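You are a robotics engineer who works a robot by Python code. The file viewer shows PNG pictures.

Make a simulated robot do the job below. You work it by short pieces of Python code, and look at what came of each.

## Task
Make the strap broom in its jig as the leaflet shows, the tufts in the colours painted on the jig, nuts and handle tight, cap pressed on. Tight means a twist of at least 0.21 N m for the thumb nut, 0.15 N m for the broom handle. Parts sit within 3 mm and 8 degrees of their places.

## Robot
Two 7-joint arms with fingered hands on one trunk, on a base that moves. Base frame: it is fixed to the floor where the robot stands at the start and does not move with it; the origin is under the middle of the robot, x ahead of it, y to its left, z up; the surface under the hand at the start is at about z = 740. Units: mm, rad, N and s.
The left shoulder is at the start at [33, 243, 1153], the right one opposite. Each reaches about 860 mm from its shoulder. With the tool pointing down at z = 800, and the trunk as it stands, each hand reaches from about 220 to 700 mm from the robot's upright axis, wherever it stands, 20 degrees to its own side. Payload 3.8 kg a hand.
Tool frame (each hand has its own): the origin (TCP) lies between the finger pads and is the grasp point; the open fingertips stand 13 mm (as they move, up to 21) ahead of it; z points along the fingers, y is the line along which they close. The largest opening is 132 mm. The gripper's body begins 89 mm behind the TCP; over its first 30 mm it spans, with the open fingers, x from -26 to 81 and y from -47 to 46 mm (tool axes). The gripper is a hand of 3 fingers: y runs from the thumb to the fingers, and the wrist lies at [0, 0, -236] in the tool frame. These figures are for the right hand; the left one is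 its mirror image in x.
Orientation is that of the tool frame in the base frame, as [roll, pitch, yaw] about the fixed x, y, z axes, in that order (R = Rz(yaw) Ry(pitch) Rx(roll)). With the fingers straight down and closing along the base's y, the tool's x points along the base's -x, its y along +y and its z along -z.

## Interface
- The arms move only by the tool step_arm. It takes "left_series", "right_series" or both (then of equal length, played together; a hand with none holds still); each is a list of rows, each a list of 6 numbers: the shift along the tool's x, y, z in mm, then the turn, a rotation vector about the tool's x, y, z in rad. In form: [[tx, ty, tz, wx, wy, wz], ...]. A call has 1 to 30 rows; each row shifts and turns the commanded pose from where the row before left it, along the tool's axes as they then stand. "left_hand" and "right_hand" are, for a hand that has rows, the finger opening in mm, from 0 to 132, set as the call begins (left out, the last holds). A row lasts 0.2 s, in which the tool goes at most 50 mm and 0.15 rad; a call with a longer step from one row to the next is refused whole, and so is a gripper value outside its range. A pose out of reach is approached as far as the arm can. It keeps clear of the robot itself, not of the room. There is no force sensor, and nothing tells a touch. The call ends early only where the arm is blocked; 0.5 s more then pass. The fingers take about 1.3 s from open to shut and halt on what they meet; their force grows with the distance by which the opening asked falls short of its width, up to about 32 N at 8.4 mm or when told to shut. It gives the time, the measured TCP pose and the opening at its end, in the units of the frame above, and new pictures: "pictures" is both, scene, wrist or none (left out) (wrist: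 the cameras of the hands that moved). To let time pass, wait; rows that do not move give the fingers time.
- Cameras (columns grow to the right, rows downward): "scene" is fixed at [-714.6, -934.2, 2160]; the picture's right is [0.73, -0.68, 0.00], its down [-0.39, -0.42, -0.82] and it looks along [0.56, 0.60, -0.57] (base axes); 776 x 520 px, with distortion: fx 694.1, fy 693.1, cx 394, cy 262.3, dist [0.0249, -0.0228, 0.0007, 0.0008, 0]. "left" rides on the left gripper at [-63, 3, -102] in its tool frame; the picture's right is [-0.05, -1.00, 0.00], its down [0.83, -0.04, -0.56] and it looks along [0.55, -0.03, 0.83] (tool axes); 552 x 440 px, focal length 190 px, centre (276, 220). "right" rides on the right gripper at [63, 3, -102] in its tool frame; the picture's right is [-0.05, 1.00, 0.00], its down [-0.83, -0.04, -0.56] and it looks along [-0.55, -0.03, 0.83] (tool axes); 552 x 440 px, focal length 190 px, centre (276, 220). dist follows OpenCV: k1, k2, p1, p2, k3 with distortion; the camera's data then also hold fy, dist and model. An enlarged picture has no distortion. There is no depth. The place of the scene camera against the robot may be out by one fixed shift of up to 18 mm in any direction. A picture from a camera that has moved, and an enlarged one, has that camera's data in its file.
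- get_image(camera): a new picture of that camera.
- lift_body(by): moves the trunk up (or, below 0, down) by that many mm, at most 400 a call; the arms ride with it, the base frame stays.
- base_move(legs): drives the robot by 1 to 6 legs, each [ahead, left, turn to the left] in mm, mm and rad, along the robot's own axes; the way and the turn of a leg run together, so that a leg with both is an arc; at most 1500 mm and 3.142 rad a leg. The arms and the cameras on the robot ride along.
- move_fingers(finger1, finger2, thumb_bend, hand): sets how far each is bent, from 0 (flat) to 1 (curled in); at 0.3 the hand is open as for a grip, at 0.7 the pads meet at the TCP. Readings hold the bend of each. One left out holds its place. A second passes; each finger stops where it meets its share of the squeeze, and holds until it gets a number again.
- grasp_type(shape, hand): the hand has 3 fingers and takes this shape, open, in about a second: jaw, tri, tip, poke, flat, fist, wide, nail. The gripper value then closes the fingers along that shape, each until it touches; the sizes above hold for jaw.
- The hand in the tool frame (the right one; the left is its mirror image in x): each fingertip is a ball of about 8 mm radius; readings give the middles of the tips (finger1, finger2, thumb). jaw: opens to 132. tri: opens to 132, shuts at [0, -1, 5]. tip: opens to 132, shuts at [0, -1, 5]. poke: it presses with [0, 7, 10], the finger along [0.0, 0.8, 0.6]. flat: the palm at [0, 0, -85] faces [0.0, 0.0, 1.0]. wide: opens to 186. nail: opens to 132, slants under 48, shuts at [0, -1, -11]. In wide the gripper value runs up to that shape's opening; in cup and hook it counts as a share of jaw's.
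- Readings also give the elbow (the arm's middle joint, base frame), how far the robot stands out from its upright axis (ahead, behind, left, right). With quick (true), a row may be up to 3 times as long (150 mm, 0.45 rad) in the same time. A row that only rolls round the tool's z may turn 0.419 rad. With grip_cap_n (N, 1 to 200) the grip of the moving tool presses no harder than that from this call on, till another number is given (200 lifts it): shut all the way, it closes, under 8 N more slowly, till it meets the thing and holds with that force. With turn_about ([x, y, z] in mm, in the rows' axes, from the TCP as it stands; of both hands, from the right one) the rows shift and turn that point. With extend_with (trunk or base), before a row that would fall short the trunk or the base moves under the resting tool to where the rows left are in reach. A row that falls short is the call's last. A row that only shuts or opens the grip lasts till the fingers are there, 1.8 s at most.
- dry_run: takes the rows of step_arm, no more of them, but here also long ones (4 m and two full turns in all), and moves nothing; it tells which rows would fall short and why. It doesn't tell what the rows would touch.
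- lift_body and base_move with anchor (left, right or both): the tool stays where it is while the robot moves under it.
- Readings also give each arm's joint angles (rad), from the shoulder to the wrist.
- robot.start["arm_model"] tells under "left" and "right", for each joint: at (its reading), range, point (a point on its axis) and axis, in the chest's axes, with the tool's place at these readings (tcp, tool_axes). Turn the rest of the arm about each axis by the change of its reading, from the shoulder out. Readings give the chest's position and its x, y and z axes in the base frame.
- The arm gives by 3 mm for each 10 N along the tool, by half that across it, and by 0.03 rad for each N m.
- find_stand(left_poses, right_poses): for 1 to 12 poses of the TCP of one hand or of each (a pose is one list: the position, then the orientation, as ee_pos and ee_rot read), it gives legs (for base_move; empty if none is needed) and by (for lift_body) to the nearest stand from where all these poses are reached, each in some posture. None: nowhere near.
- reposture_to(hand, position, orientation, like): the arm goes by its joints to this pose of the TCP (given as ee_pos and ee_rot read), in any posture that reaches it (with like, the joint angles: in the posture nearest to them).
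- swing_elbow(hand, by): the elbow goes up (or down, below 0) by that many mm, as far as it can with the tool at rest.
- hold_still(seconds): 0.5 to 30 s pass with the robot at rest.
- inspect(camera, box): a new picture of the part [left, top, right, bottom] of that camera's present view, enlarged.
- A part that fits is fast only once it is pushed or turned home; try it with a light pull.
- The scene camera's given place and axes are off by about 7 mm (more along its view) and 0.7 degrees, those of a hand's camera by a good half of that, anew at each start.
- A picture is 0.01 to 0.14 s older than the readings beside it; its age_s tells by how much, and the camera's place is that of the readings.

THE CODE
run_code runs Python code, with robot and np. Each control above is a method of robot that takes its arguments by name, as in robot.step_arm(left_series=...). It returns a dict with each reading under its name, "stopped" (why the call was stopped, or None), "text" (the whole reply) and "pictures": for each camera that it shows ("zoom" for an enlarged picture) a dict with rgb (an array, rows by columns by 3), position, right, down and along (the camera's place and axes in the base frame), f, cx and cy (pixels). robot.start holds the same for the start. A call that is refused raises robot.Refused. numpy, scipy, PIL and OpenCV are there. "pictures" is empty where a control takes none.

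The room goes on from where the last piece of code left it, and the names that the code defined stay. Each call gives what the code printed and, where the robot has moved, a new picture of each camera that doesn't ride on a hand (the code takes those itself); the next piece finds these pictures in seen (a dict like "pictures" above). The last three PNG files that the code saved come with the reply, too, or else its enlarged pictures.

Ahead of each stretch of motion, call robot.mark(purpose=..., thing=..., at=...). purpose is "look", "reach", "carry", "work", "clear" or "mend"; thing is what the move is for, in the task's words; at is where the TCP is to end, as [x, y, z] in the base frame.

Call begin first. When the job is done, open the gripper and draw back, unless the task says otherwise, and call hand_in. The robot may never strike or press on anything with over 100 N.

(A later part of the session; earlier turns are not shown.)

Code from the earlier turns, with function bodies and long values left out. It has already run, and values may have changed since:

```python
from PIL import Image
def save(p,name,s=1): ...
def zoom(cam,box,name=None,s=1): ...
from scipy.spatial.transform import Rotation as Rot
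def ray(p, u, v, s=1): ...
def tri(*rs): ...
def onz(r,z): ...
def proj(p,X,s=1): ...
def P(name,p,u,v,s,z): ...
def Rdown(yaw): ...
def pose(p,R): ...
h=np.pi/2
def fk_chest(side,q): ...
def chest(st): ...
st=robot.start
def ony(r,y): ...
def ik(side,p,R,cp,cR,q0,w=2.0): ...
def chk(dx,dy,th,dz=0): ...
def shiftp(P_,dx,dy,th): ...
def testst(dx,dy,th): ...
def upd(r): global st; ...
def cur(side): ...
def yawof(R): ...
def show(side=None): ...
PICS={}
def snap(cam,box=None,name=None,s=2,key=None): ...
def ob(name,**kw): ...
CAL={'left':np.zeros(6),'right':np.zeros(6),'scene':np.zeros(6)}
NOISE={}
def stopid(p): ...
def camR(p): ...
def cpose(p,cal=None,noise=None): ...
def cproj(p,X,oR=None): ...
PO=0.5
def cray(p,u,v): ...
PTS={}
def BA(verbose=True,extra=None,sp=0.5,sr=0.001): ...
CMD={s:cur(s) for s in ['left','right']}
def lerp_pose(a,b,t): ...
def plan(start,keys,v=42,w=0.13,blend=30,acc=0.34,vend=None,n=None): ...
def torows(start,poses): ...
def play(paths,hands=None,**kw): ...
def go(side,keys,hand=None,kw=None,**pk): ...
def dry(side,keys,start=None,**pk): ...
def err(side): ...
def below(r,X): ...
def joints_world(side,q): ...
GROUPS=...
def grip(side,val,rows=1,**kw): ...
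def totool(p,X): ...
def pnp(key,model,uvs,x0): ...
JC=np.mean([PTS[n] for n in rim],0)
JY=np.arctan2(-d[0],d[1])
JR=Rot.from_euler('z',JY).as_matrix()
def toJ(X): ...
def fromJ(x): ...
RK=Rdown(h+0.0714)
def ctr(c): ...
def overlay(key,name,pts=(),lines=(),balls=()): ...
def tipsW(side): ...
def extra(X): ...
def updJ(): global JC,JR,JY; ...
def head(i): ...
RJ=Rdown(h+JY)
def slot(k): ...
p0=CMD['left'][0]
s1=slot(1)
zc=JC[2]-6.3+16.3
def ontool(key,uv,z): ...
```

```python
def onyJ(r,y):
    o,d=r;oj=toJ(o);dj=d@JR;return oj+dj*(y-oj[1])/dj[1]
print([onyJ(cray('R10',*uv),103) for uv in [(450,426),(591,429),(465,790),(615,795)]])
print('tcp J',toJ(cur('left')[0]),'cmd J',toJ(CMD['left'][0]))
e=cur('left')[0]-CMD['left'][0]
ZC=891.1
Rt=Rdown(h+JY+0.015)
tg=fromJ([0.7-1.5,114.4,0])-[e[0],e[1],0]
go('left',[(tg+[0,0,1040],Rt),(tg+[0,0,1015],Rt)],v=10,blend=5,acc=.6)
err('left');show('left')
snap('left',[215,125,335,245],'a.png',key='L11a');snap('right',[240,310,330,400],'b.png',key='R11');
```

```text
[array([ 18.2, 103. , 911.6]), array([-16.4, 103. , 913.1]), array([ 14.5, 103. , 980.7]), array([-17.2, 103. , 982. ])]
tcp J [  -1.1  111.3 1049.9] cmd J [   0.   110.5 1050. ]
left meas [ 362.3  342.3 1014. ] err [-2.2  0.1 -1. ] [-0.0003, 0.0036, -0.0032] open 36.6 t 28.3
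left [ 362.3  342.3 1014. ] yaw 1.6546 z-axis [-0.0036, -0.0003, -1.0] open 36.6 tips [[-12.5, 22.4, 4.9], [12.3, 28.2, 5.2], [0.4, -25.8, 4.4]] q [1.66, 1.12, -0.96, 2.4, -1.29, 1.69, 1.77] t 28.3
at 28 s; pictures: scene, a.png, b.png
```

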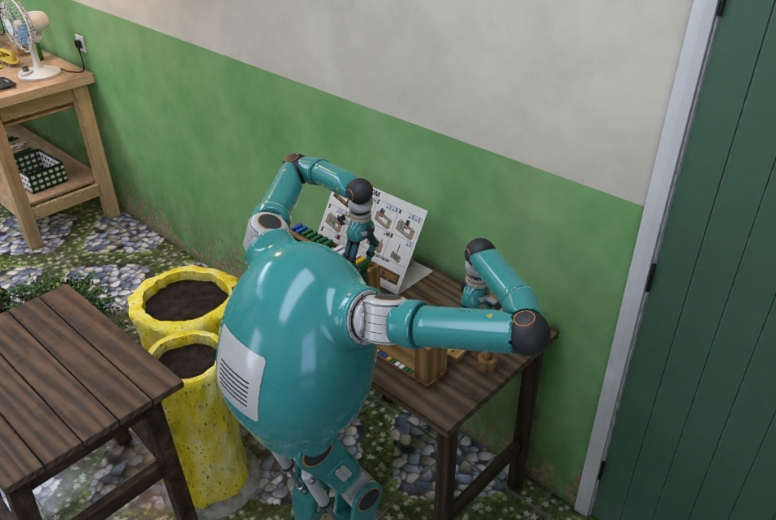

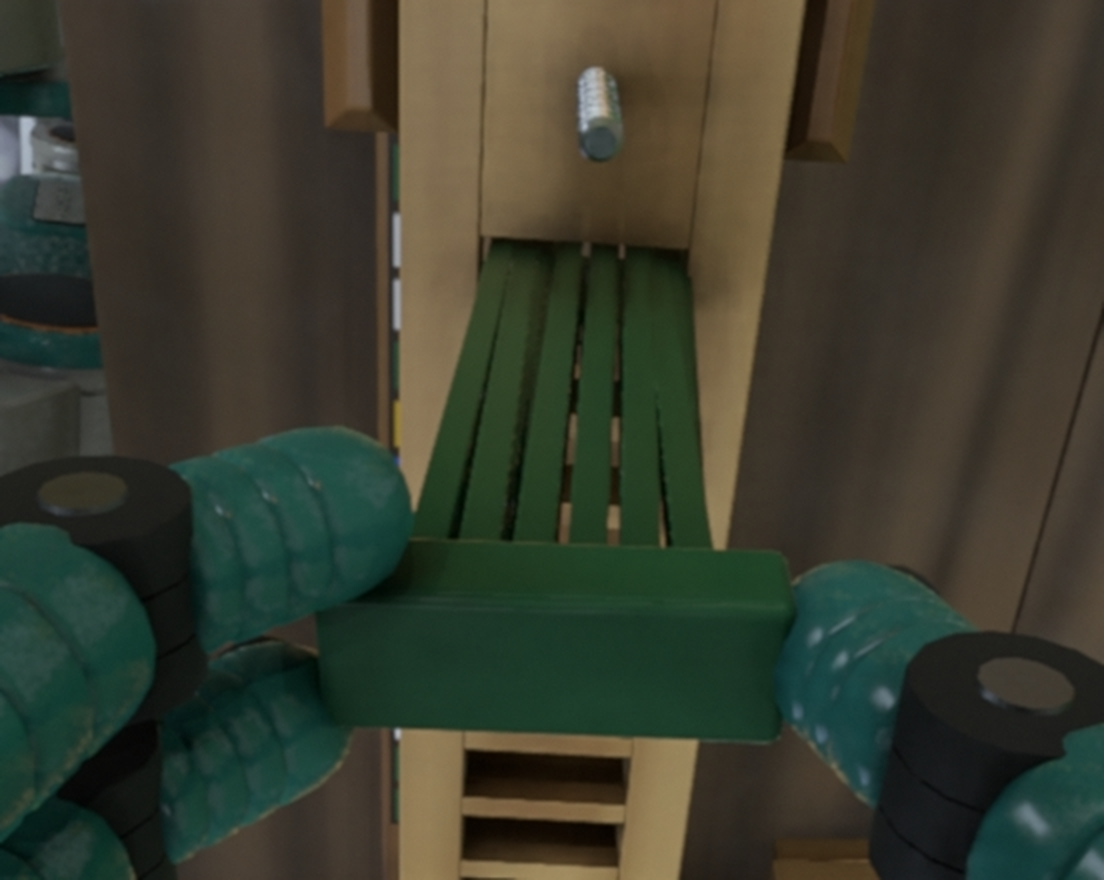

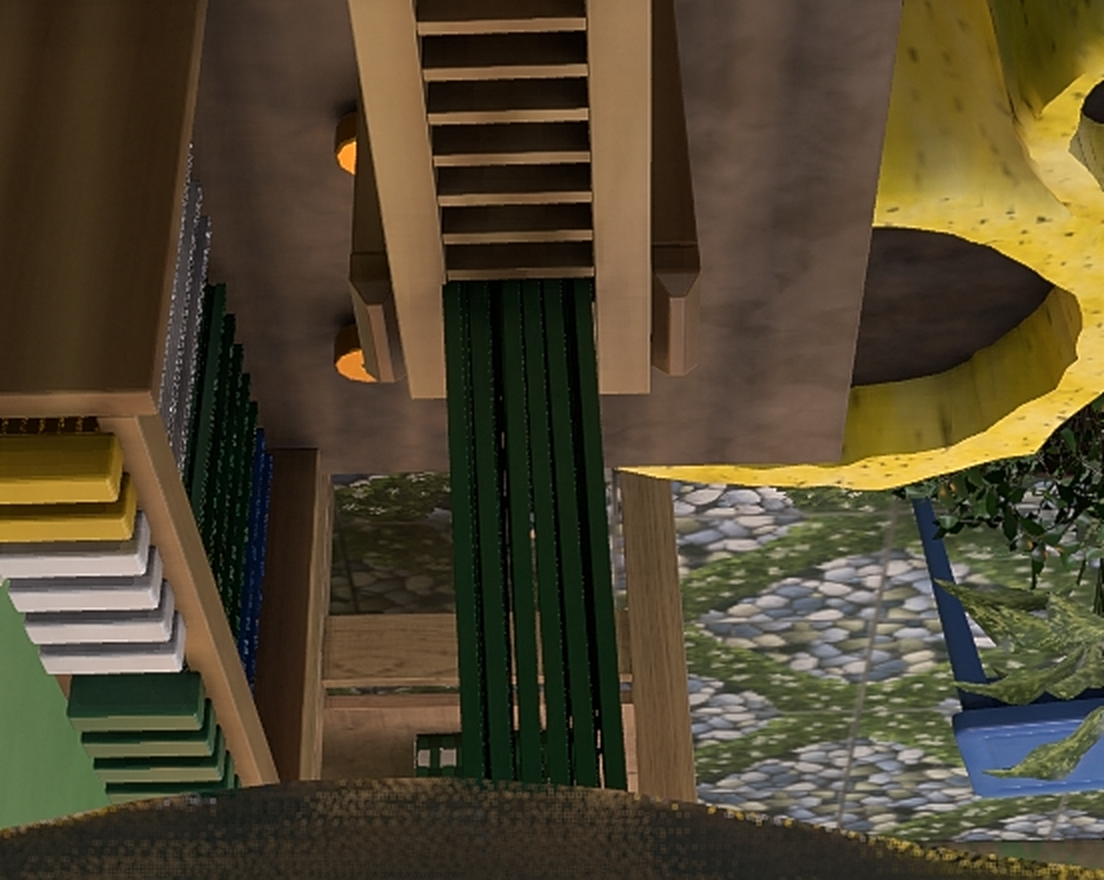

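```python
tg=fromJ([2.2,114.4,0])-[-1.7,0.3,0]
go('left',[(tg+[0,0,906.5],Rt)],v=26,acc=.5,vend=5)
err('left');show('left')
snap('left',[215,125,335,245],'a.png',key='L12a')
robot.mark(purpose='clear',thing='green tuft',at=list(tg+[0,0,950]))
grip('left',60);err('left')
snap('left',[190,125,360,255],'b.png',key='L12b');snap('right',[240,310,330,400],'c.png',key='R12');
```

```text
left meas [366.1 342.7 907.8] err [-1.9 -0.1  1.3] [-0.0023, 0.0034, -0.0052] open 36.7 t 29.9
left [366.1 342.7 907.8] yaw 1.6526 z-axis [-0.0034, -0.0023, -1.0] open 36.7 tips [[-12.5, 22.4, 4.9], [12.3, 28.2, 5.2], [0.1, -27.2, 4.1]] q [1.42, 1.06, -1.13, 2.43, -1.66, 1.6, 1.75] t 29.9
left meas [366.2 342.  903.7] err [-1.8 -0.8 -2.8] [-0.0001, 0.0016, -0.0032] open 60.7 t 31.4
at 31 s; pictures: scene, a.png, b.png, c.png
```

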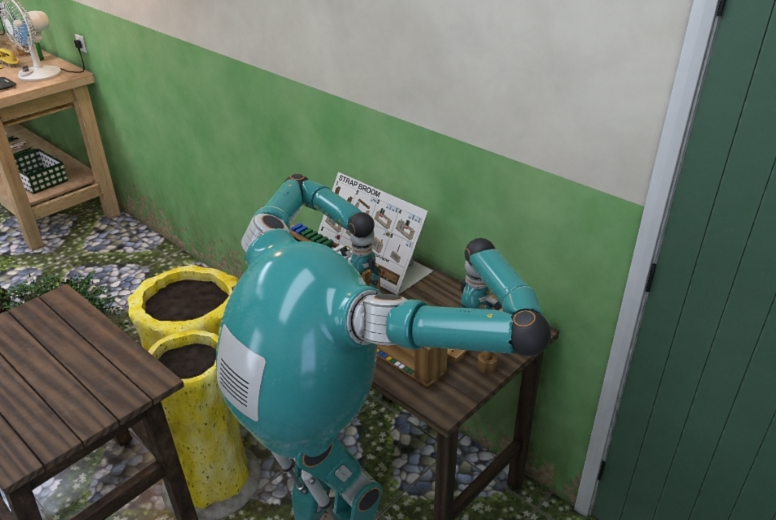

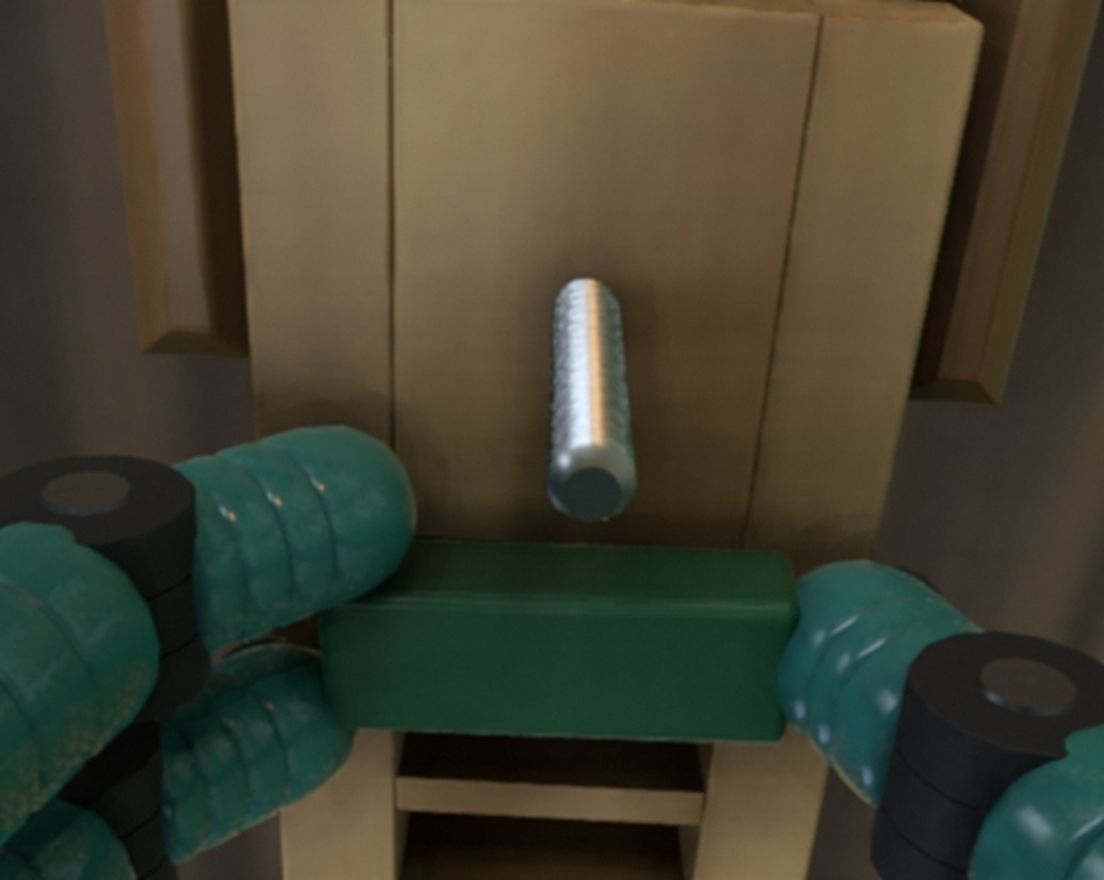

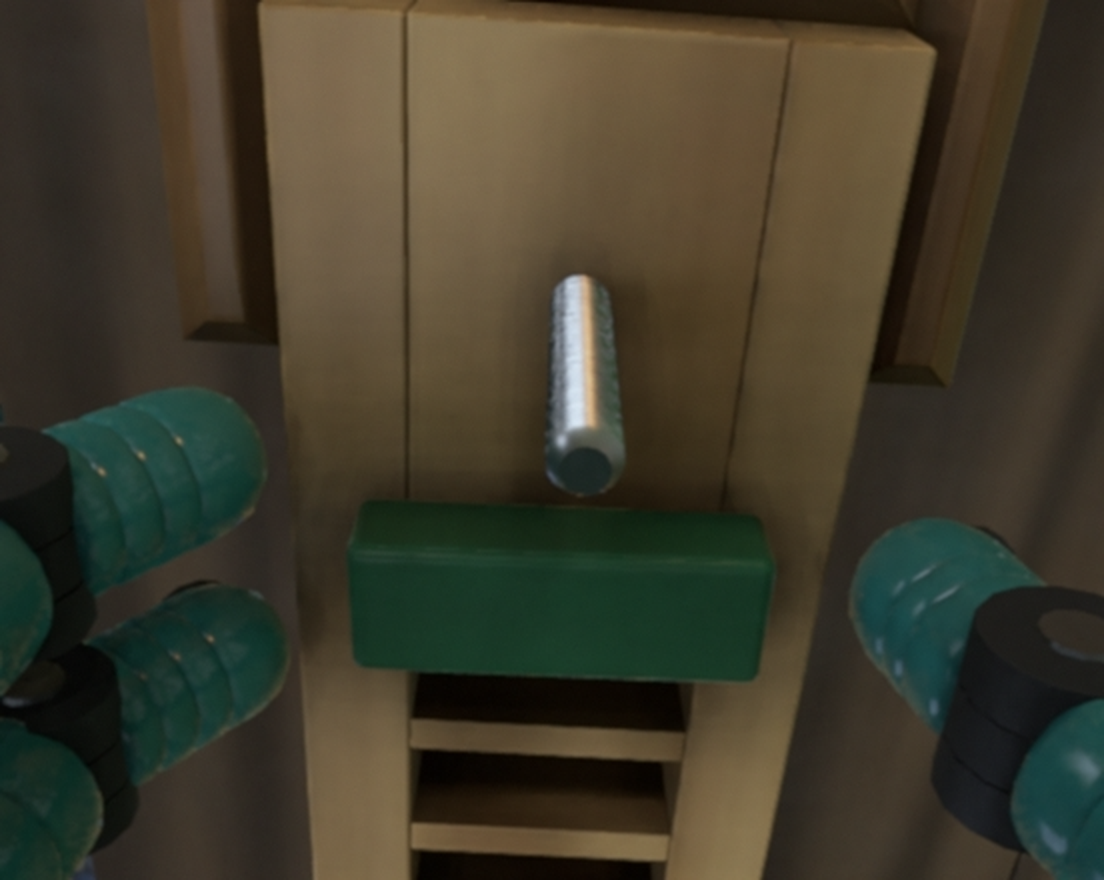

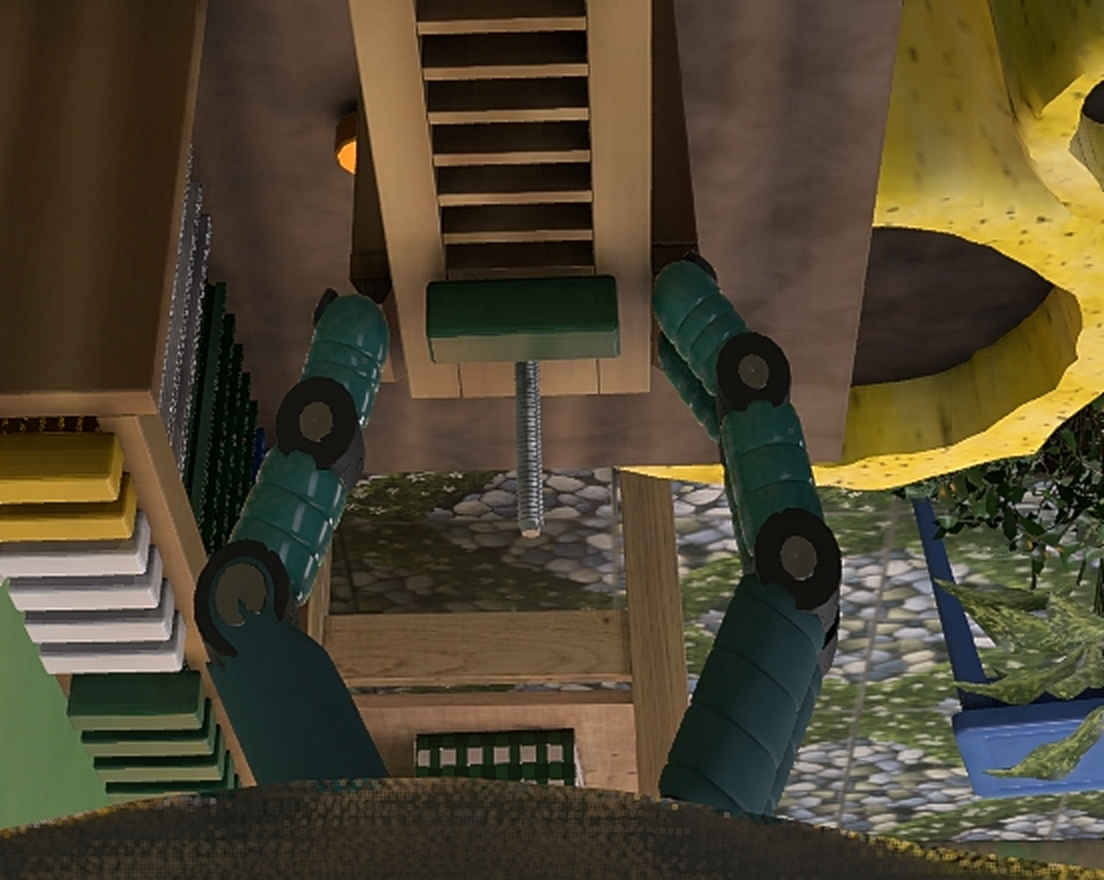

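```python
ob('qLN',L10a=(390,2),L12b=(261,6),R10=(641,442),R12=(650,392));ob('qLF',L10a=(827,17),L12b=(935,48),L12a=(981,25),R10=(425,448),R12=(412,398))
ob('qstudL',L10a=(602,257),L11a=(599,138),L12a=(592,492),L12b=(584,469),R12=(530,533))
ob('LrimNi',L10a=(309,262),L12a=(143,351),L12b=(184,338),L11a=(325,127),R12=(700,270));ob('LrimFi',L10a=(868,291),L12a=(999,402),L12b=(950,384),L11a=(848,161),R12=(349,279))
ob('qs1N',L10a=(478,373),L11a=(481,235),R10=(589,360));ob('qs1F',L10a=(699,385),L11a=(689,250),R10=(461,364))
ob('qw2N',L12a=(397,808),L12b=(412,746));ob('qw2F',L12a=(699,825),L12b=(682,760))
ob('qRN',R7b=(670,319),L10=(512,569));ob('qRF',R7b=(436,329),L10=(573,571));ob('qstudR',R7b=(557,511))
ob('holeN',L10b=(889,746));ob('bNR',L10b=(814,817));ob('rackRNo',L10=(748,138),R10=(192,463));ob('htop',L10=(678,722))
GROUPS.append(['qLN','qLF','qs1N','qs1F','qw2N','qw2F','qRN','qRF'])
BA(extra=extra,verbose=False,sp=0.6);updJ()
for n in GROUPS[-1]+['qstudL']: print(n,toJ(PTS[n]))
for s in NOISE: print(s[0],np.array(s[1:]),NOISE[s][:3],np.round(NOISE[s][3:],4).tolist())
ZC=PTS['qLN'][2]
for uv in [(349,545),(774,567),(756,682),(355,664)]: print(toJ(onz(cray('L12b',*uv),ZC+11.3)))
for uv in [(427,312),(620,308),(619,357),(431,363)]: print(toJ(onz(cray('R12',*uv),ZC+11.3)))
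```

```text
cost 131.8850032989098 nobs 216
left [-1.9 -0.6 -6.7] [0.0028, -0.0005, -0.0022] sd [0.4 0.5 0.6] [0.0011, 0.0011, 0.0011]
right [1.2 2.5 4.8] [-0.0012, -0.0008, 0.0013] sd [0.4 0.5 0.7] [0.0009, 0.001, 0.0011]
scene [-1.1 -3.2  2.4] [0.0053, 0.0054, 0.0038] sd [3.3 3.2 4.1] [0.0015, 0.0016, 0.0018]
  bad rackRNo L10 [-1.5 -3.8]
  bad LrimNo L1b [-4.3 -1. ]
  bad LrimFo L5 [ 2.1 -3.5]
  bad rackRNo R10 [ -2.5 -18. ]
  bad LrimNi zL1 [-3.8  1.6]
jig [372.2 229.2 880.1] 0.07172133839102182
qLN [-29.7 165.4 891.7]
qLF [ 29.9 166.1 891.6]
qs1N [-16.4 117.6 891.6]
qs1F [ 17.3 117.5 891.6]
qw2N [-16.5  83.3 891.7]
qw2F [ 17.4  83.4 891.7]
qRN [ -29.5 -163.7  891.7]
qRF [  30.  -163.4  891.7]
qstudL [  0.2 141.  929.4]
left [ 444.2  499.6 1111.8] [ 0.  -0.9  0.3] [0.0004, -0.0004, -0.0009]
left [ 508.4  701.9 1112.7] [ 0.2 -0.  -0.1] [-0.0006, 0.0001, 0.0006]
right [ 309.     5.5 1165.8] [-0.3  0.1 -0.1] [0.0002, 0.0008, 0.0001]
right [ 372.4  208.6 1165.4] [0.1 0.2 0.6] [0.0004, -0.001, -0.0003]
right [543.8 235.7 952.6] [-0.1  0.1 -0.8] [0.0001, 0.0003, 0.0001]
right [ 367.8  164.4 1012. ] [ 0.   0.3 -0.1] [0.0001, -0.0006, 0.0002]
left [ 507.9  702.1 1112. ] [ 0.4  0.2 -0.1] [0.0003, -0.0001, -0.0002]
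right [370.8 165.6 995.2] [ 0.   0.4 -0.1] [0.0, -0.0002, 0.0003]
left [ 476.5  694.9 1026.6] [-0.5  0.2  0.4] [-0.0005, -0.0002, 0.0004]
right [ 387.9 -132.1 1103.4] [-0.2 -0.4 -0.6] [-0.0005, -0.0, 0.0007]
left [ 354.7  404.8 1115.7] [ 0.2 -0.2 -0.2] [0.0002, 0.0001, -0.0001]
left [ 355.8  400.9 1151.3] [-0.3  0.8 -0.2] [0.0002, 0.0001, 0.0001]
left [ 357.2  406.2 1007.3] [ 0.5 -0.7 -0.4] [-0.0001, 0.0, -0.0003]
left [ 358.   405.8 1008.2] [-0.5 -0.6  0.6] [-0.0002, 0.0, 0.0004]
right [ 387.8 -132.  1102.5] [0.2 0.2 0.5] [0.0005, -0.0002, -0.0002]
right [ 387.9 -131.9 1102.2] [0.3 0.  0.3] [-0.0, 0.0003, -0.0008]
[-21.7 118.1 903. ]
[ 21.7 118.6 903. ]
[ 22.1 104.1 903. ]
[-21.5 103.4 903. ]
[ 21.1  95.2 903. ]
[-22.   95.8 903. ]
[-21.6 119.6 903. ]
[ 21.8 120.1 903. ]
at 31 s; pictures: none, as the robot has not moved
```

```python
MOUNT={}
for c in ['left','right']:
    ps=[p for p in PICS.values() if p['cam']==c]
    u={stopid(p):p for p in ps}.values()
    T=np.array([(np.array(p['position'])-p['tp'])@p['tR'] for p in u]);Rm=Rot.from_matrix([p['tR'].T@camR(p) for p in u]).mean().as_matrix()
    print(c,len(T),np.round(T.mean(0),2).tolist(),np.round(T.std(0),2).tolist(),np.round(Rm.T,4).tolist())
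    MOUNT[c]=(T.mean(0),Rm)
t=(MOUNT['right'][0]+MOUNT['left'][0]*[-1,1,1])/2;print(np.round(t,2).tolist())
MOUNT['right']=(t,MOUNT['right'][1]);MOUNT['left']=(t*[-1,1,1],MOUNT['left'][1])
def fixtool(p):
    if p['cam']=='scene': return
    t,Rm=MOUNT[p['cam']];p['tR']=camR(p)@Rm.T;p['tp']=np.array(p['position'])-p['tR']@t
for p in PICS.values(): fixtool(p)
_snap=snap
def snap(*a,**k):
    p=_snap(*a,**k);fixtool(p);return p
def tray(p,u,v):
    if isinstance(p,str): p=PICS[p]
    t,Rm=MOUNT[p['cam']];cal=CAL[p['cam']];s=p['s']
    d=Rm@Rot.from_rotvec(cal[3:]).as_matrix()@np.array([((u+.5)/s-PO-p['cx'])/p['f'],((v+.5)/s-PO-p['cy'])/p['f'],1]);return t+Rm@cal[:3],d/np.linalg.norm(d)
def ontool(key,uv,z): return onz(tray(key,*uv),z)
def truetool(p):
    if isinstance(p,str): p=PICS[p]
    n=NOISE.get(stopid(p),np.zeros(6));return p['tp']+n[:3]
for k in ['L8a','L9a','L9b','L10a','L11a','L12a','L12b']: print(k,PICS[k]['tp'],truetool(k))
for z in (2,3):
  print('before',np.mean([ontool('L9a',uv,z) for uv in [(359,440),(745,458),(728,565),(365,548)]],0))
  print('grip',np.mean([ontool('L9b',uv,z) for uv in [(355,436),(737,455),(722,563),(360,544)]],0))
  print('carry',np.mean([ontool('L10b',uv,z) for uv in [(263,422),(864,425),(842,588),(276,569)]],0))
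```

```text
left 11 [-62.88, 3.25, -101.79] [1.1, 0.61, 0.73] [[-0.0515, -0.9987, 0.0006], [0.8312, -0.0432, -0.5542], [0.5535, -0.0281, 0.8324]]
right 10 [63.44, 3.27, -101.21] [0.52, 0.63, 0.41] [[-0.0519, 0.9987, -0.0003], [-0.8309, -0.0433, -0.5547], [-0.554, -0.0285, 0.832]]
[63.16, 3.26, -101.5]
L8a [484.4 632.6 924.8] [483.8 632.8 925.2]
L9a [483.  636.1 884.1] [483.  636.1 884.1]
L9b [481.7 635.9 885. ] [481.7 635.9 885. ]
L10a [ 363.5  338.1 1049.8] [ 363.2  338.8 1049.7]
L11a [ 363.   342.1 1014.2] [ 363.3  341.9 1014. ]
L12a [366.3 342.9 906.8] [365.8 342.3 907.4]
L12b [365.5 343.3 905.9] [366.  342.7 905.5]
before [ 1.2 -0.5  2. ]
grip [0.8 0.2 2. ]
carry [2.1 1.9 2. ]
before [ 1.8 -0.5  3. ]
grip [1.4 0.2 3. ]
carry [2.7 1.9 3. ]
at 31 s; pictures: none, as the robot has not moved
```

```python
RJ=Rdown(h+JY+0.003);RK=Rdown(h+0.0714+0.003)
hd=(PTS['h9']-PTS['h2'])/7
def slot(k): return fromJ([0.4,111.2-17*(k-1),0])
COL={**{i:'yellow' for i in(1,2)},**{i:'white' for i in(3,4,5,6)},**{i:'green' for i in range(7,13)},13:'blue',14:'blue'}
OFFK=np.array([-0.2,0.5,0]);ZG=884.7
def Z(p,z): return np.array([p[0],p[1],z],float)
def reach_tuft(i):
    g=Z(head(i)+OFFK,ZG);p0=CMD['left'][0]
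    robot.mark(purpose='reach',thing=COL[i]+' tuft',at=list(g))
    go('left',[(Z(p0,965),RJ),(Z(g,945),RK),(g,RK)],blend=[25,35],vend=5,v=46)
def carry_tuft(i,k,off=(0,0)):
    s=slot(k)+JR@np.array([off[0],off[1],0]);p0=CMD['left'][0]
    robot.mark(purpose='carry',thing=COL[i]+' tuft',at=list(Z(s,914)))
    go('left',[(Z(p0,1056),RK),(Z(s+JR@np.array([58,45,0]),1056),RJ),(Z(s,1048),RJ)],blend=[25,45],v=46,vend=8)
reach_tuft(8);err('left')
a=snap('left',[200,150,360,260],'a.png',key='L13a')
grip('left',39,grip_cap_n=12);err('left');show('left')
b=snap('left',[200,150,360,260],'b.png',key='L13b');print(a['tp'],b['tp'],head(8))
```

```text
left meas [480.5 661.8 882.3] err [-1.  -0.6 -2.4] [-0.0, 0.0006, 0.0014] open 60.0 t 34.5
left meas [481.  662.2 884.4] err [-0.5 -0.2 -0.3] [-0.0, 0.0006, 0.0014] open 43.7 t 35.6
left [481.  662.2 884.4] yaw 1.6466 z-axis [-0.0006, -0.0, -1.0] open 43.7 tips [[-12.6, 28.4, 4.4], [12.1, 29.0, 3.8], [0.6, -29.6, 4.0]] q [1.09, 1.68, -1.06, 1.8, -1.47, 1.28, 0.49] t 35.6
[481.2 662.5 882.2] [481.1 661.7 883.9] [481.7 661.9 882.4]
at 36 s; pictures: scene, a.png, b.png
```

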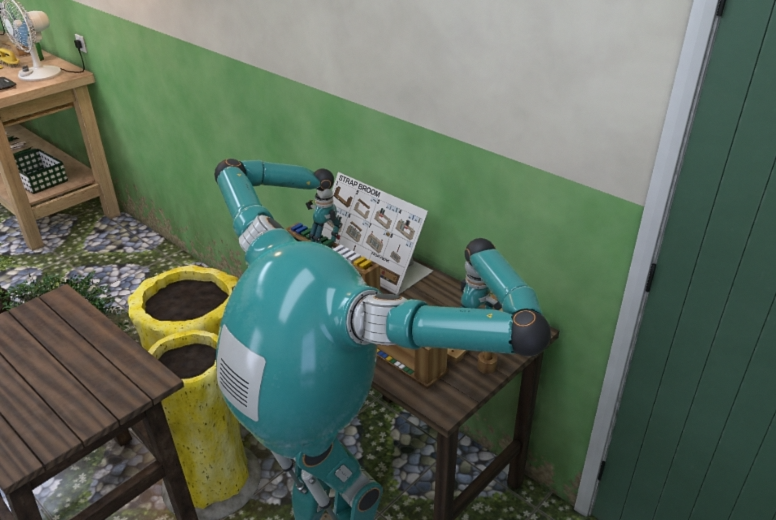

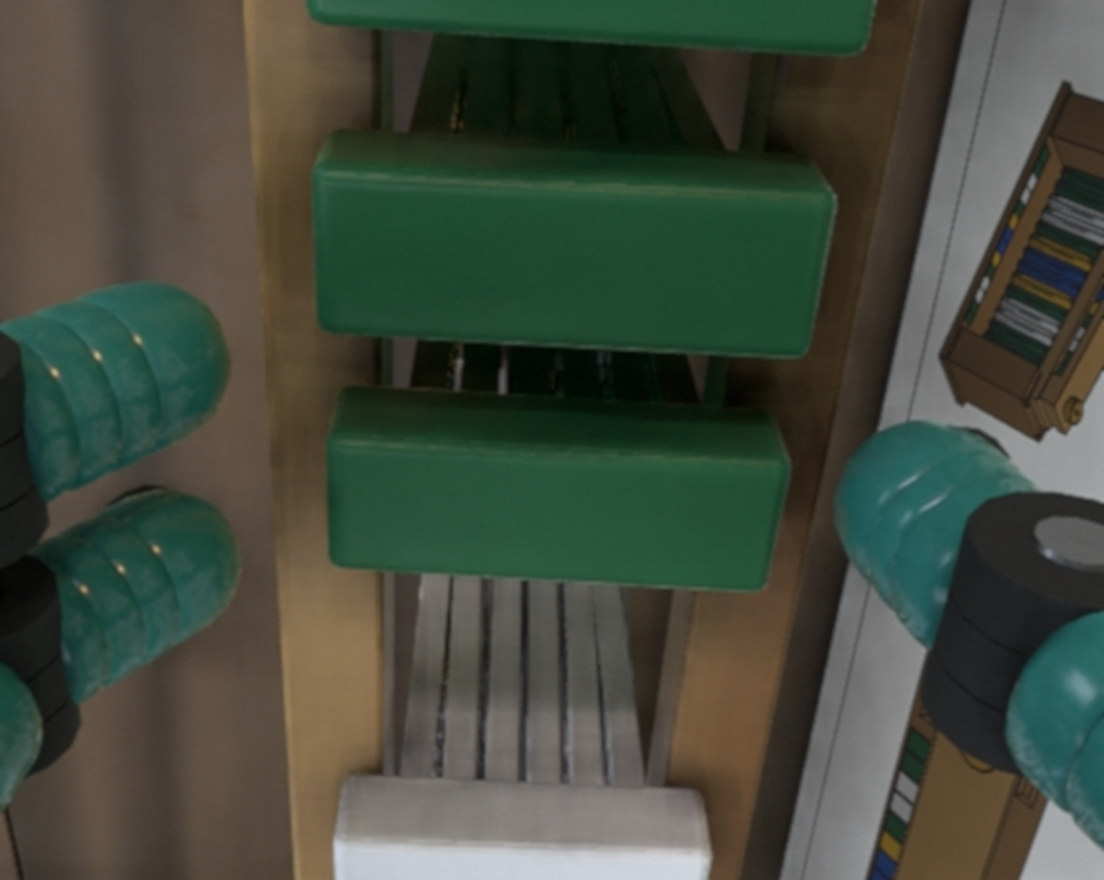

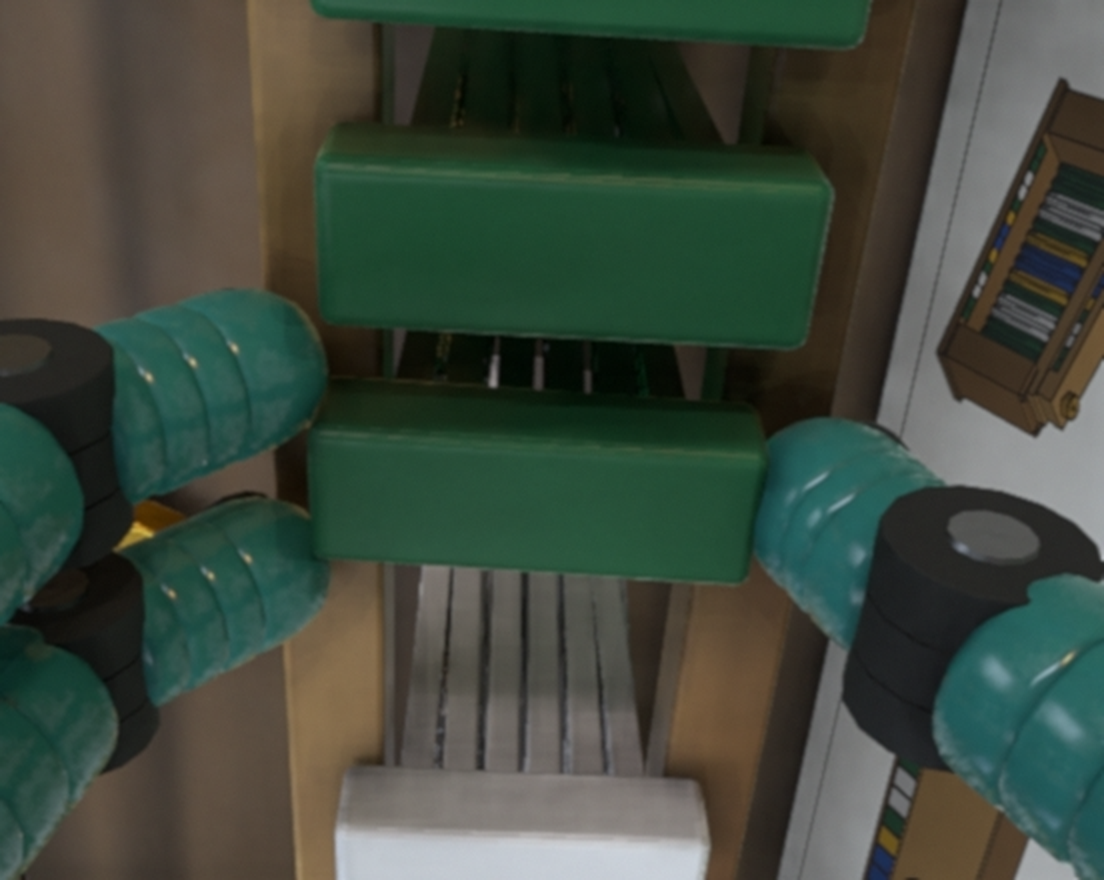

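```python
def drawslot(k,z=None):
    z=ZC if z is None else z
    return [fromJ([0.4+a*17,111.2-17*(k-1)+b*6.5,z]) for a,b in [(-1,-1),(1,-1),(1,1),(-1,1),(-1,-1)]]
def tuftlines(p,c=(0.3,0.3),zt=2.0):
    T=lambda x:p['tp']+p['tR']@np.array(x,float)
    top=[T([c[0]+a*7.5,c[1]+b*21.8,zt]) for a,b in [(-1,-1),(1,-1),(1,1),(-1,1),(-1,-1)]]
    tip=[T([c[0]-4.5,c[1]-17,zt+135]),T([c[0]-4.5,c[1]+17,zt+135])]
    return [top,tip]
def hoverpics(k,n1='a.png',n2='b.png'):
    a=snap('left',[215,135,335,231],key='Lh%d'%k);overlay(a,n1,lines=tuftlines(a)+[drawslot(k)])
    u,v=cproj(dict(PICS['R7'],s=1),Z(slot(k),915))
    b=snap('right',[u-40,v-32,u+40,v+32],key='Rh%d'%k);overlay(b,n2,lines=[drawslot(k),drawslot(k,ZC+20)])
    print('cam tool J',toJ(a['tp']),'cmd J',toJ(CMD['left'][0]))
carry_tuft(8,2);err('left');show('left');hoverpics(2)
```

```text
left meas [ 362.   321.7 1046.9] err [-3.8 -1.4 -1.1] [0.0021, -0.0014, 0.0011] open 39.6 t 38.9
left [ 362.   321.7 1046.9] yaw 1.6466 z-axis [0.0014, 0.0021, -1.0] open 39.6 tips [[-11.7, 28.3, 4.5], [11.7, 28.0, 4.7], [-0.2, -28.5, 3.8]] q [1.76, 1.06, -0.94, 2.34, -1.21, 1.72, 1.8] t 38.9
cam tool J [  -3.    94.3 1047.1] cmd J [   0.4   94.2 1048. ]
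at 39 s; pictures: scene, a.png, b.png
```

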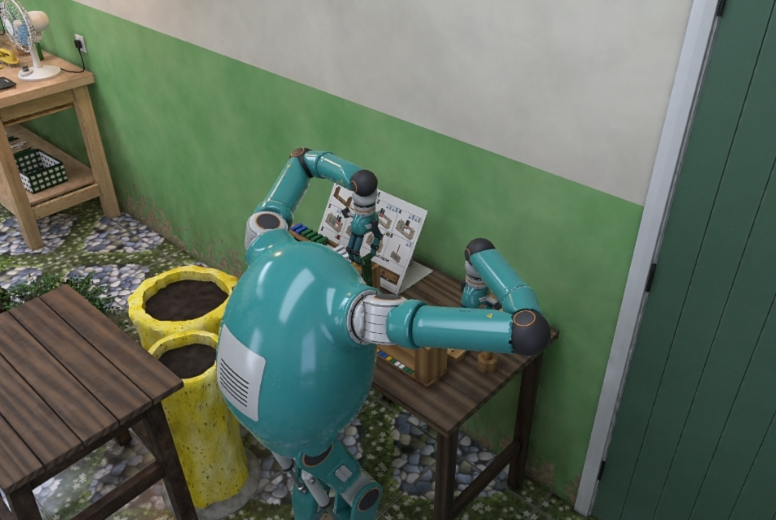

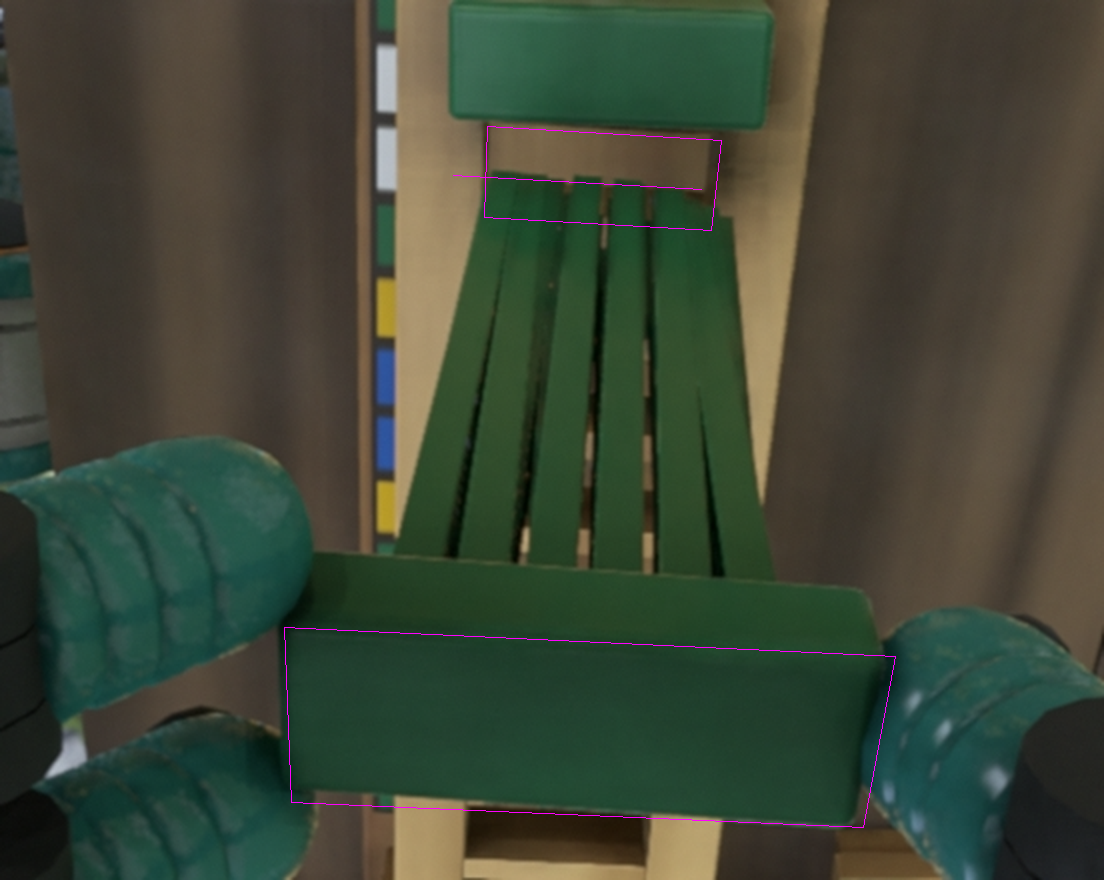

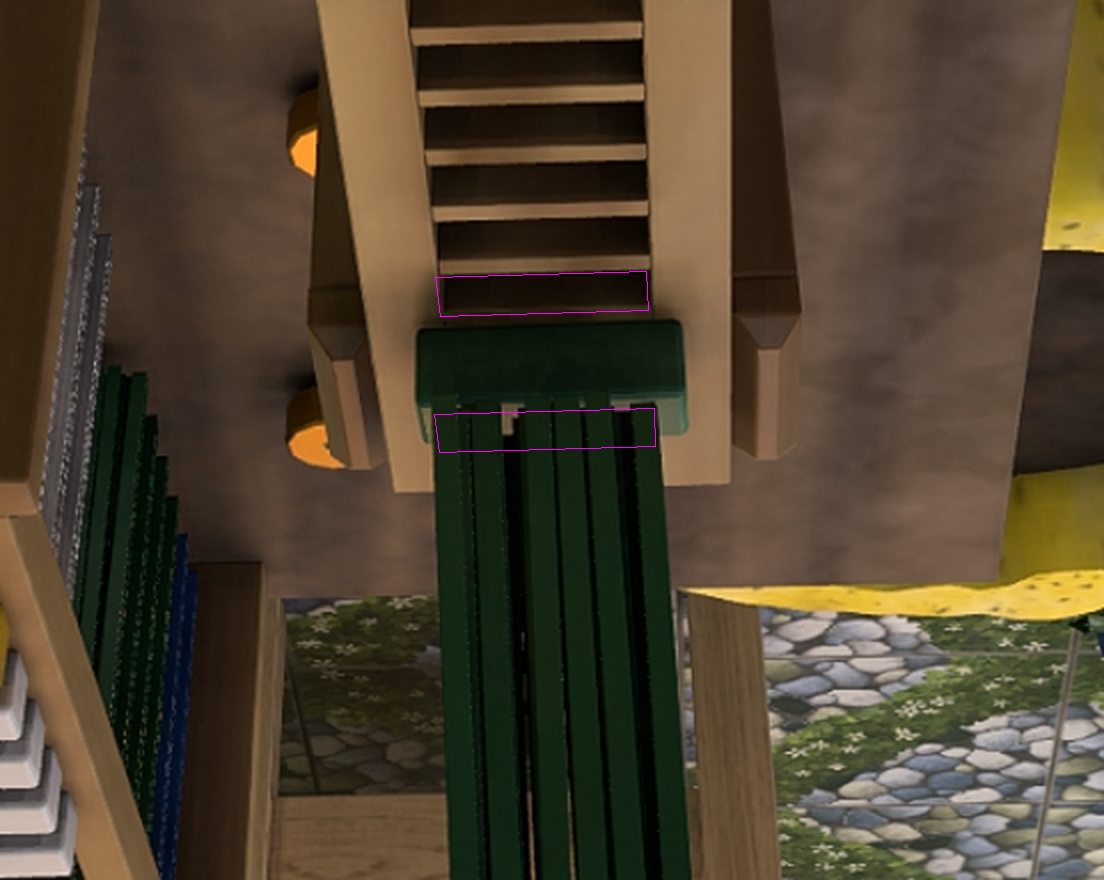

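```python
def insert(k,tipoff=(0,0),endoff=(2.0,0.2),zend=915):
    p0=CMD['left'][0];a=p0+JR@np.array([tipoff[0],tipoff[1],0]);b=slot(k)+JR@np.array([endoff[0],endoff[1],0])
    go('left',[(Z(a,1037),RJ),(Z(a,1022),RJ),(Z(b,zend),RJ)],blend=[4,10],v=30,acc=.3,vend=7)
def release(i):
    robot.mark(purpose='clear',thing=COL[i]+' tuft',at=list(Z(CMD['left'][0],965)))
    grip('left',60)
insert(2);err('left');show('left')
a=snap('left',[200,135,350,255],'a.png');print(toJ(a['tp']))
release(8);err('left')
a=snap('left',[200,135,350,255],'b.png');print(toJ(a['tp']))
snap('right',[240,305,330,385],'c.png');
```

```text
left meas [367.5 322.5 913.2] err [-0.3 -1.  -1.8] [-0.0, 0.0006, 0.0011] open 40.2 t 41.0
left [367.5 322.5 913.2] yaw 1.6466 z-axis [-0.0006, -0.0, -1.0] open 40.2 tips [[-11.7, 28.3, 4.5], [11.7, 28.0, 4.7], [-0.2, -28.5, 3.8]] q [1.5, 1.0, -1.18, 2.4, -1.63, 1.58, 1.79] t 41.0
[  3.5  95.6 912.7]
left meas [367.7 322.6 913.6] err [-0.1 -0.9 -1.4] [-0.0, 0.0006, 0.0011] open 59.0 t 42.1
[  3.8  95.7 913.1]
at 42 s; pictures: scene, a.png, b.png, c.png
```

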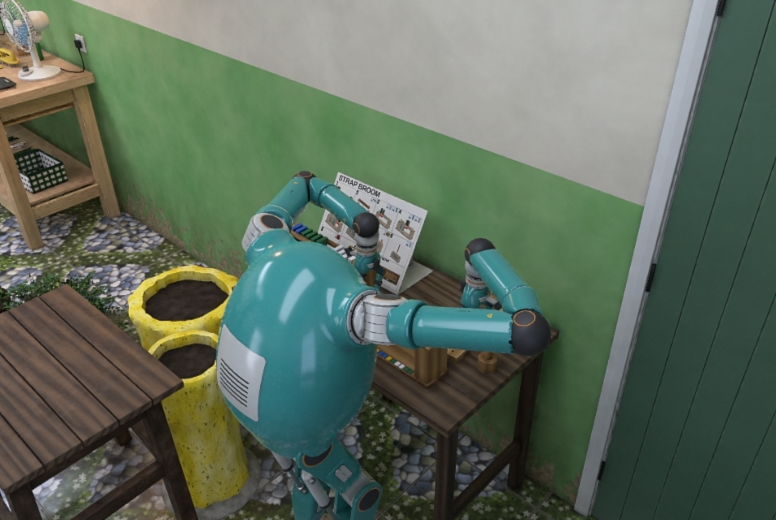

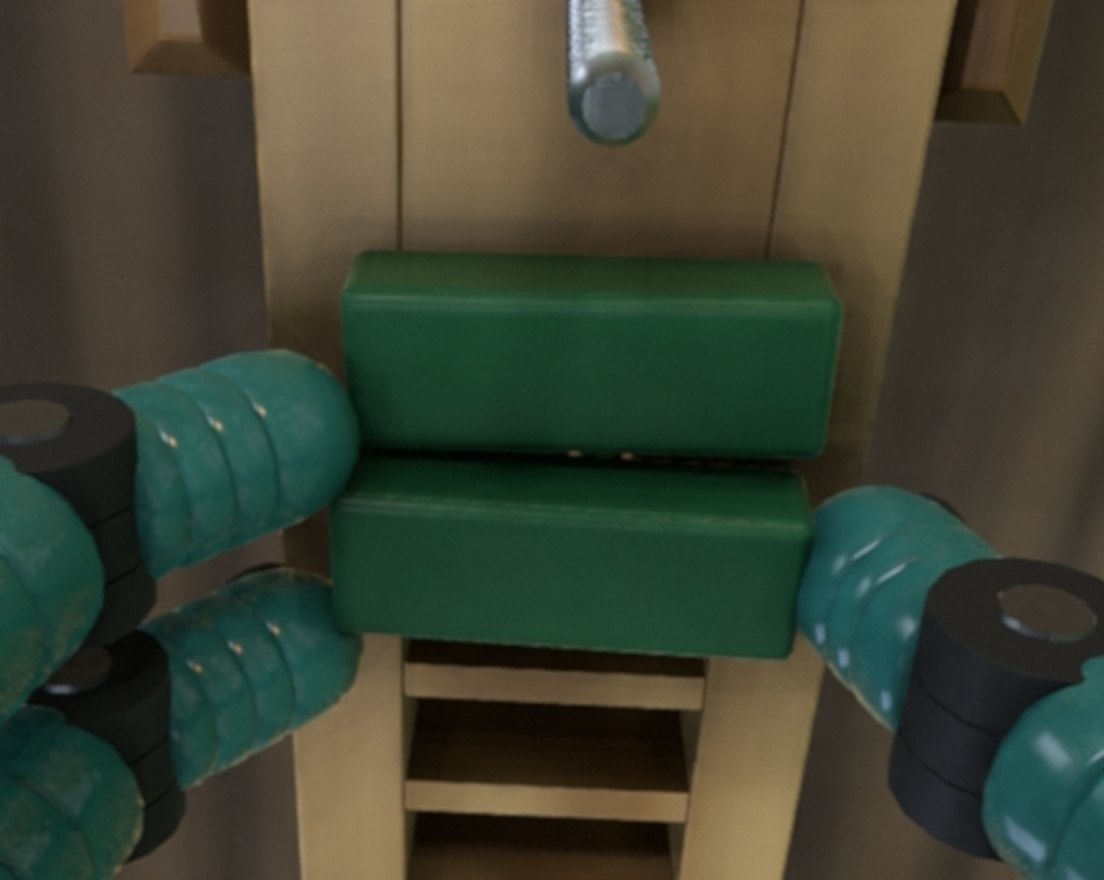

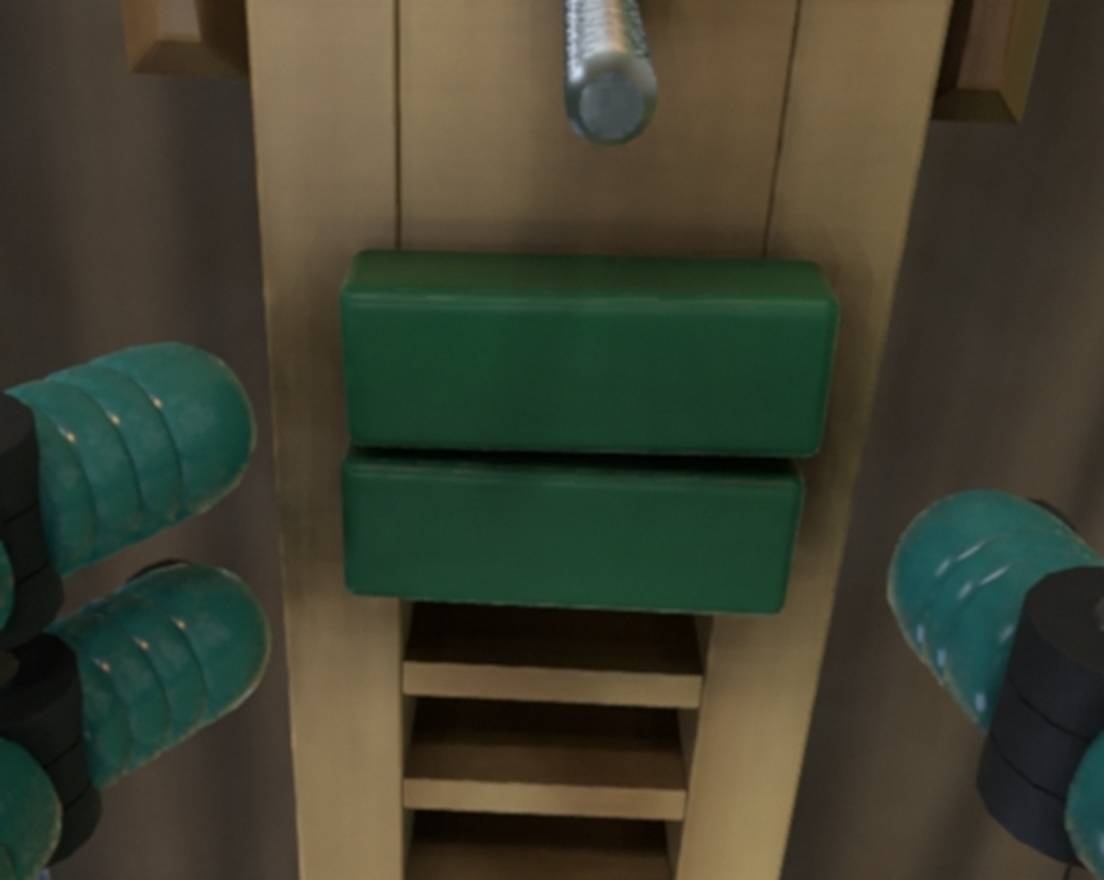

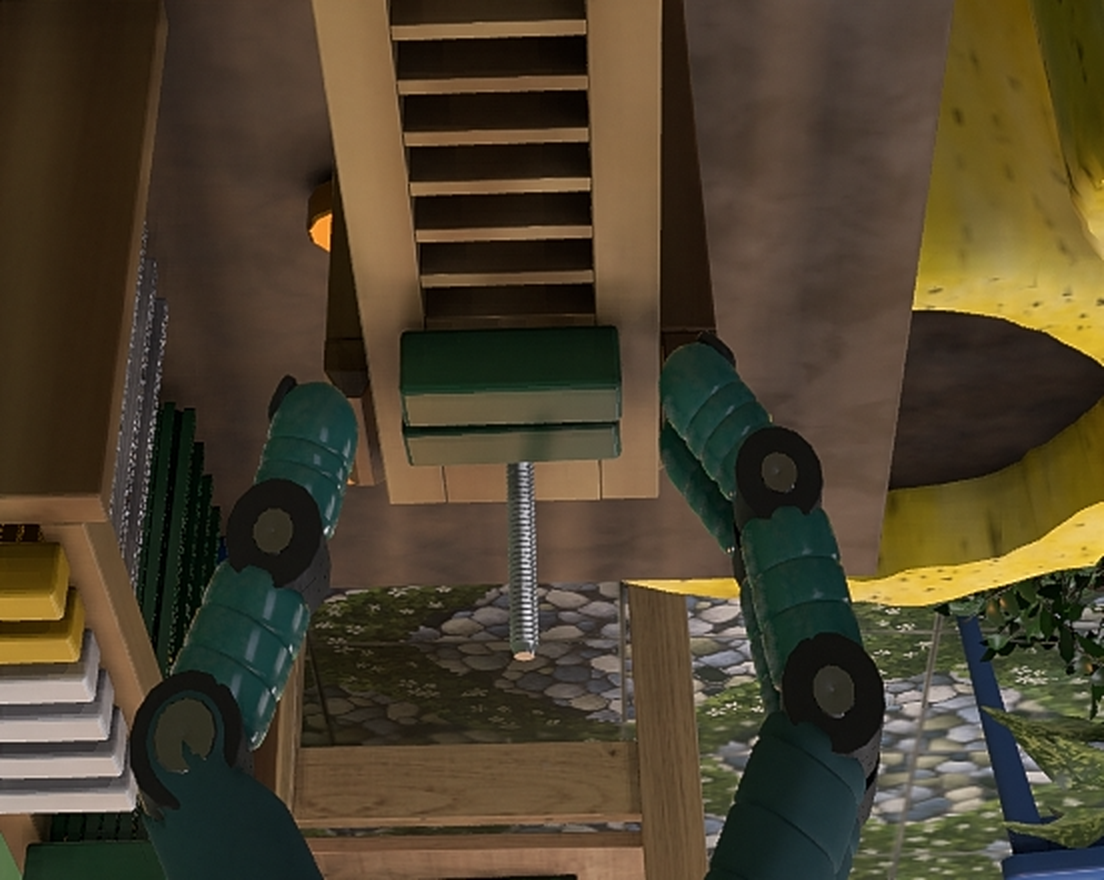

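```python
ZG=885.6
def plan2(start,keys,tail,**pk):
    return plan(start,keys,**pk)
def reach_tuft(i):
    g=Z(head(i)+OFFK,ZG);p0=CMD['left'][0]
    robot.mark(purpose='reach',thing=COL[i]+' tuft',at=list(g))
    go('left',[(Z(p0,968),RJ),(Z(g,955),RK),(g,RK)],blend=[28,35],vend=3,v=46,acc=.3)
def carry_tuft(i,k,off=(-2.5,0)):
    s=slot(k)+JR@np.array([off[0],off[1],0]);p0=CMD['left'][0]
    robot.mark(purpose='carry',thing=COL[i]+' tuft',at=list(Z(slot(k),914)))
    go('left',[(Z(p0,1058),RK),(Z(s+JR@np.array([58,45,0]),1058),RJ),(Z(s,1056),RJ),(Z(s,1046),RJ)],blend=[25,45,5],v=46,vend=2,acc=.27)
def tipsok():
    t=np.array(st['left_fingertips']);w=(t[0,1]+t[1,1])/2-t[2,1]
    ok=abs(t[0,1]-t[1,1])<2.5 and 54<w<60
    print('tips',t[:,1],'w %.1f'%w,'ok' if ok else 'CHECK');return ok
def crop(p,box,s=2):
    im=Image.fromarray(p['rgb'].astype(np.uint8));return im
def sheet(names,out,sc=0.5):
    ims=[Image.open(n) for n in names];ims=[i.resize((int(i.width*sc),int(i.height*sc)),Image.LANCZOS) for i in ims]
    W=sum(i.width for i in ims);S=Image.new('RGB',(W,max(i.height for i in ims)));x=0
    for i in ims: S.paste(i,(x,0));x+=i.width
    S.save(out)
import os;os.makedirs('tmp',exist_ok=True)
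def save(p,name,s=1):
    im=Image.fromarray(p['rgb'].astype(np.uint8))
    if s!=1: im=im.resize((int(im.width*s),int(im.height*s)),Image.LANCZOS)
    im.save(name,quality=95)
def fetch(i,k):
    reach_tuft(i);err('left')
    a=snap('left',[200,150,360,260],'tmp/1.jpg');print('at head',a['tp']-head(i))
    grip('left',39,grip_cap_n=12)
    b=snap('left',[200,150,360,260],'tmp/2.jpg')
    if not tipsok(): sheet(['tmp/1.jpg','tmp/2.jpg'],'a.png');return False
    carry_tuft(i,k);err('left');tipsok();hoverpics(k,'tmp/3.jpg','tmp/4.jpg')
    sheet(['tmp/1.jpg','tmp/2.jpg'],'a.png');sheet(['tmp/3.jpg','tmp/4.jpg'],'b.png',.65);return True
fetch(6,3)
```

```text
left meas [486.4 610.2 884.4] err [ 1.2 -0.2 -1.2] [-0.0, 0.0006, 0.0014] open 59.2 t 45.2
at head [0.8 0.9 2.1]
tips [ 30.2  29.6 -26.4] w 56.3 ok
left meas [ 364.7  304.7 1043.5] err [ 0.2 -1.3 -2.5] [0.0021, -0.0014, 0.0011] open 40.9 t 49.9
tips [ 28.   29.  -26.9] w 55.4 ok
cam tool J [  -0.6   77.4 1043.3] cmd J [  -2.1   77.2 1046. ]
at 50 s; pictures: scene, a.png, b.png
```

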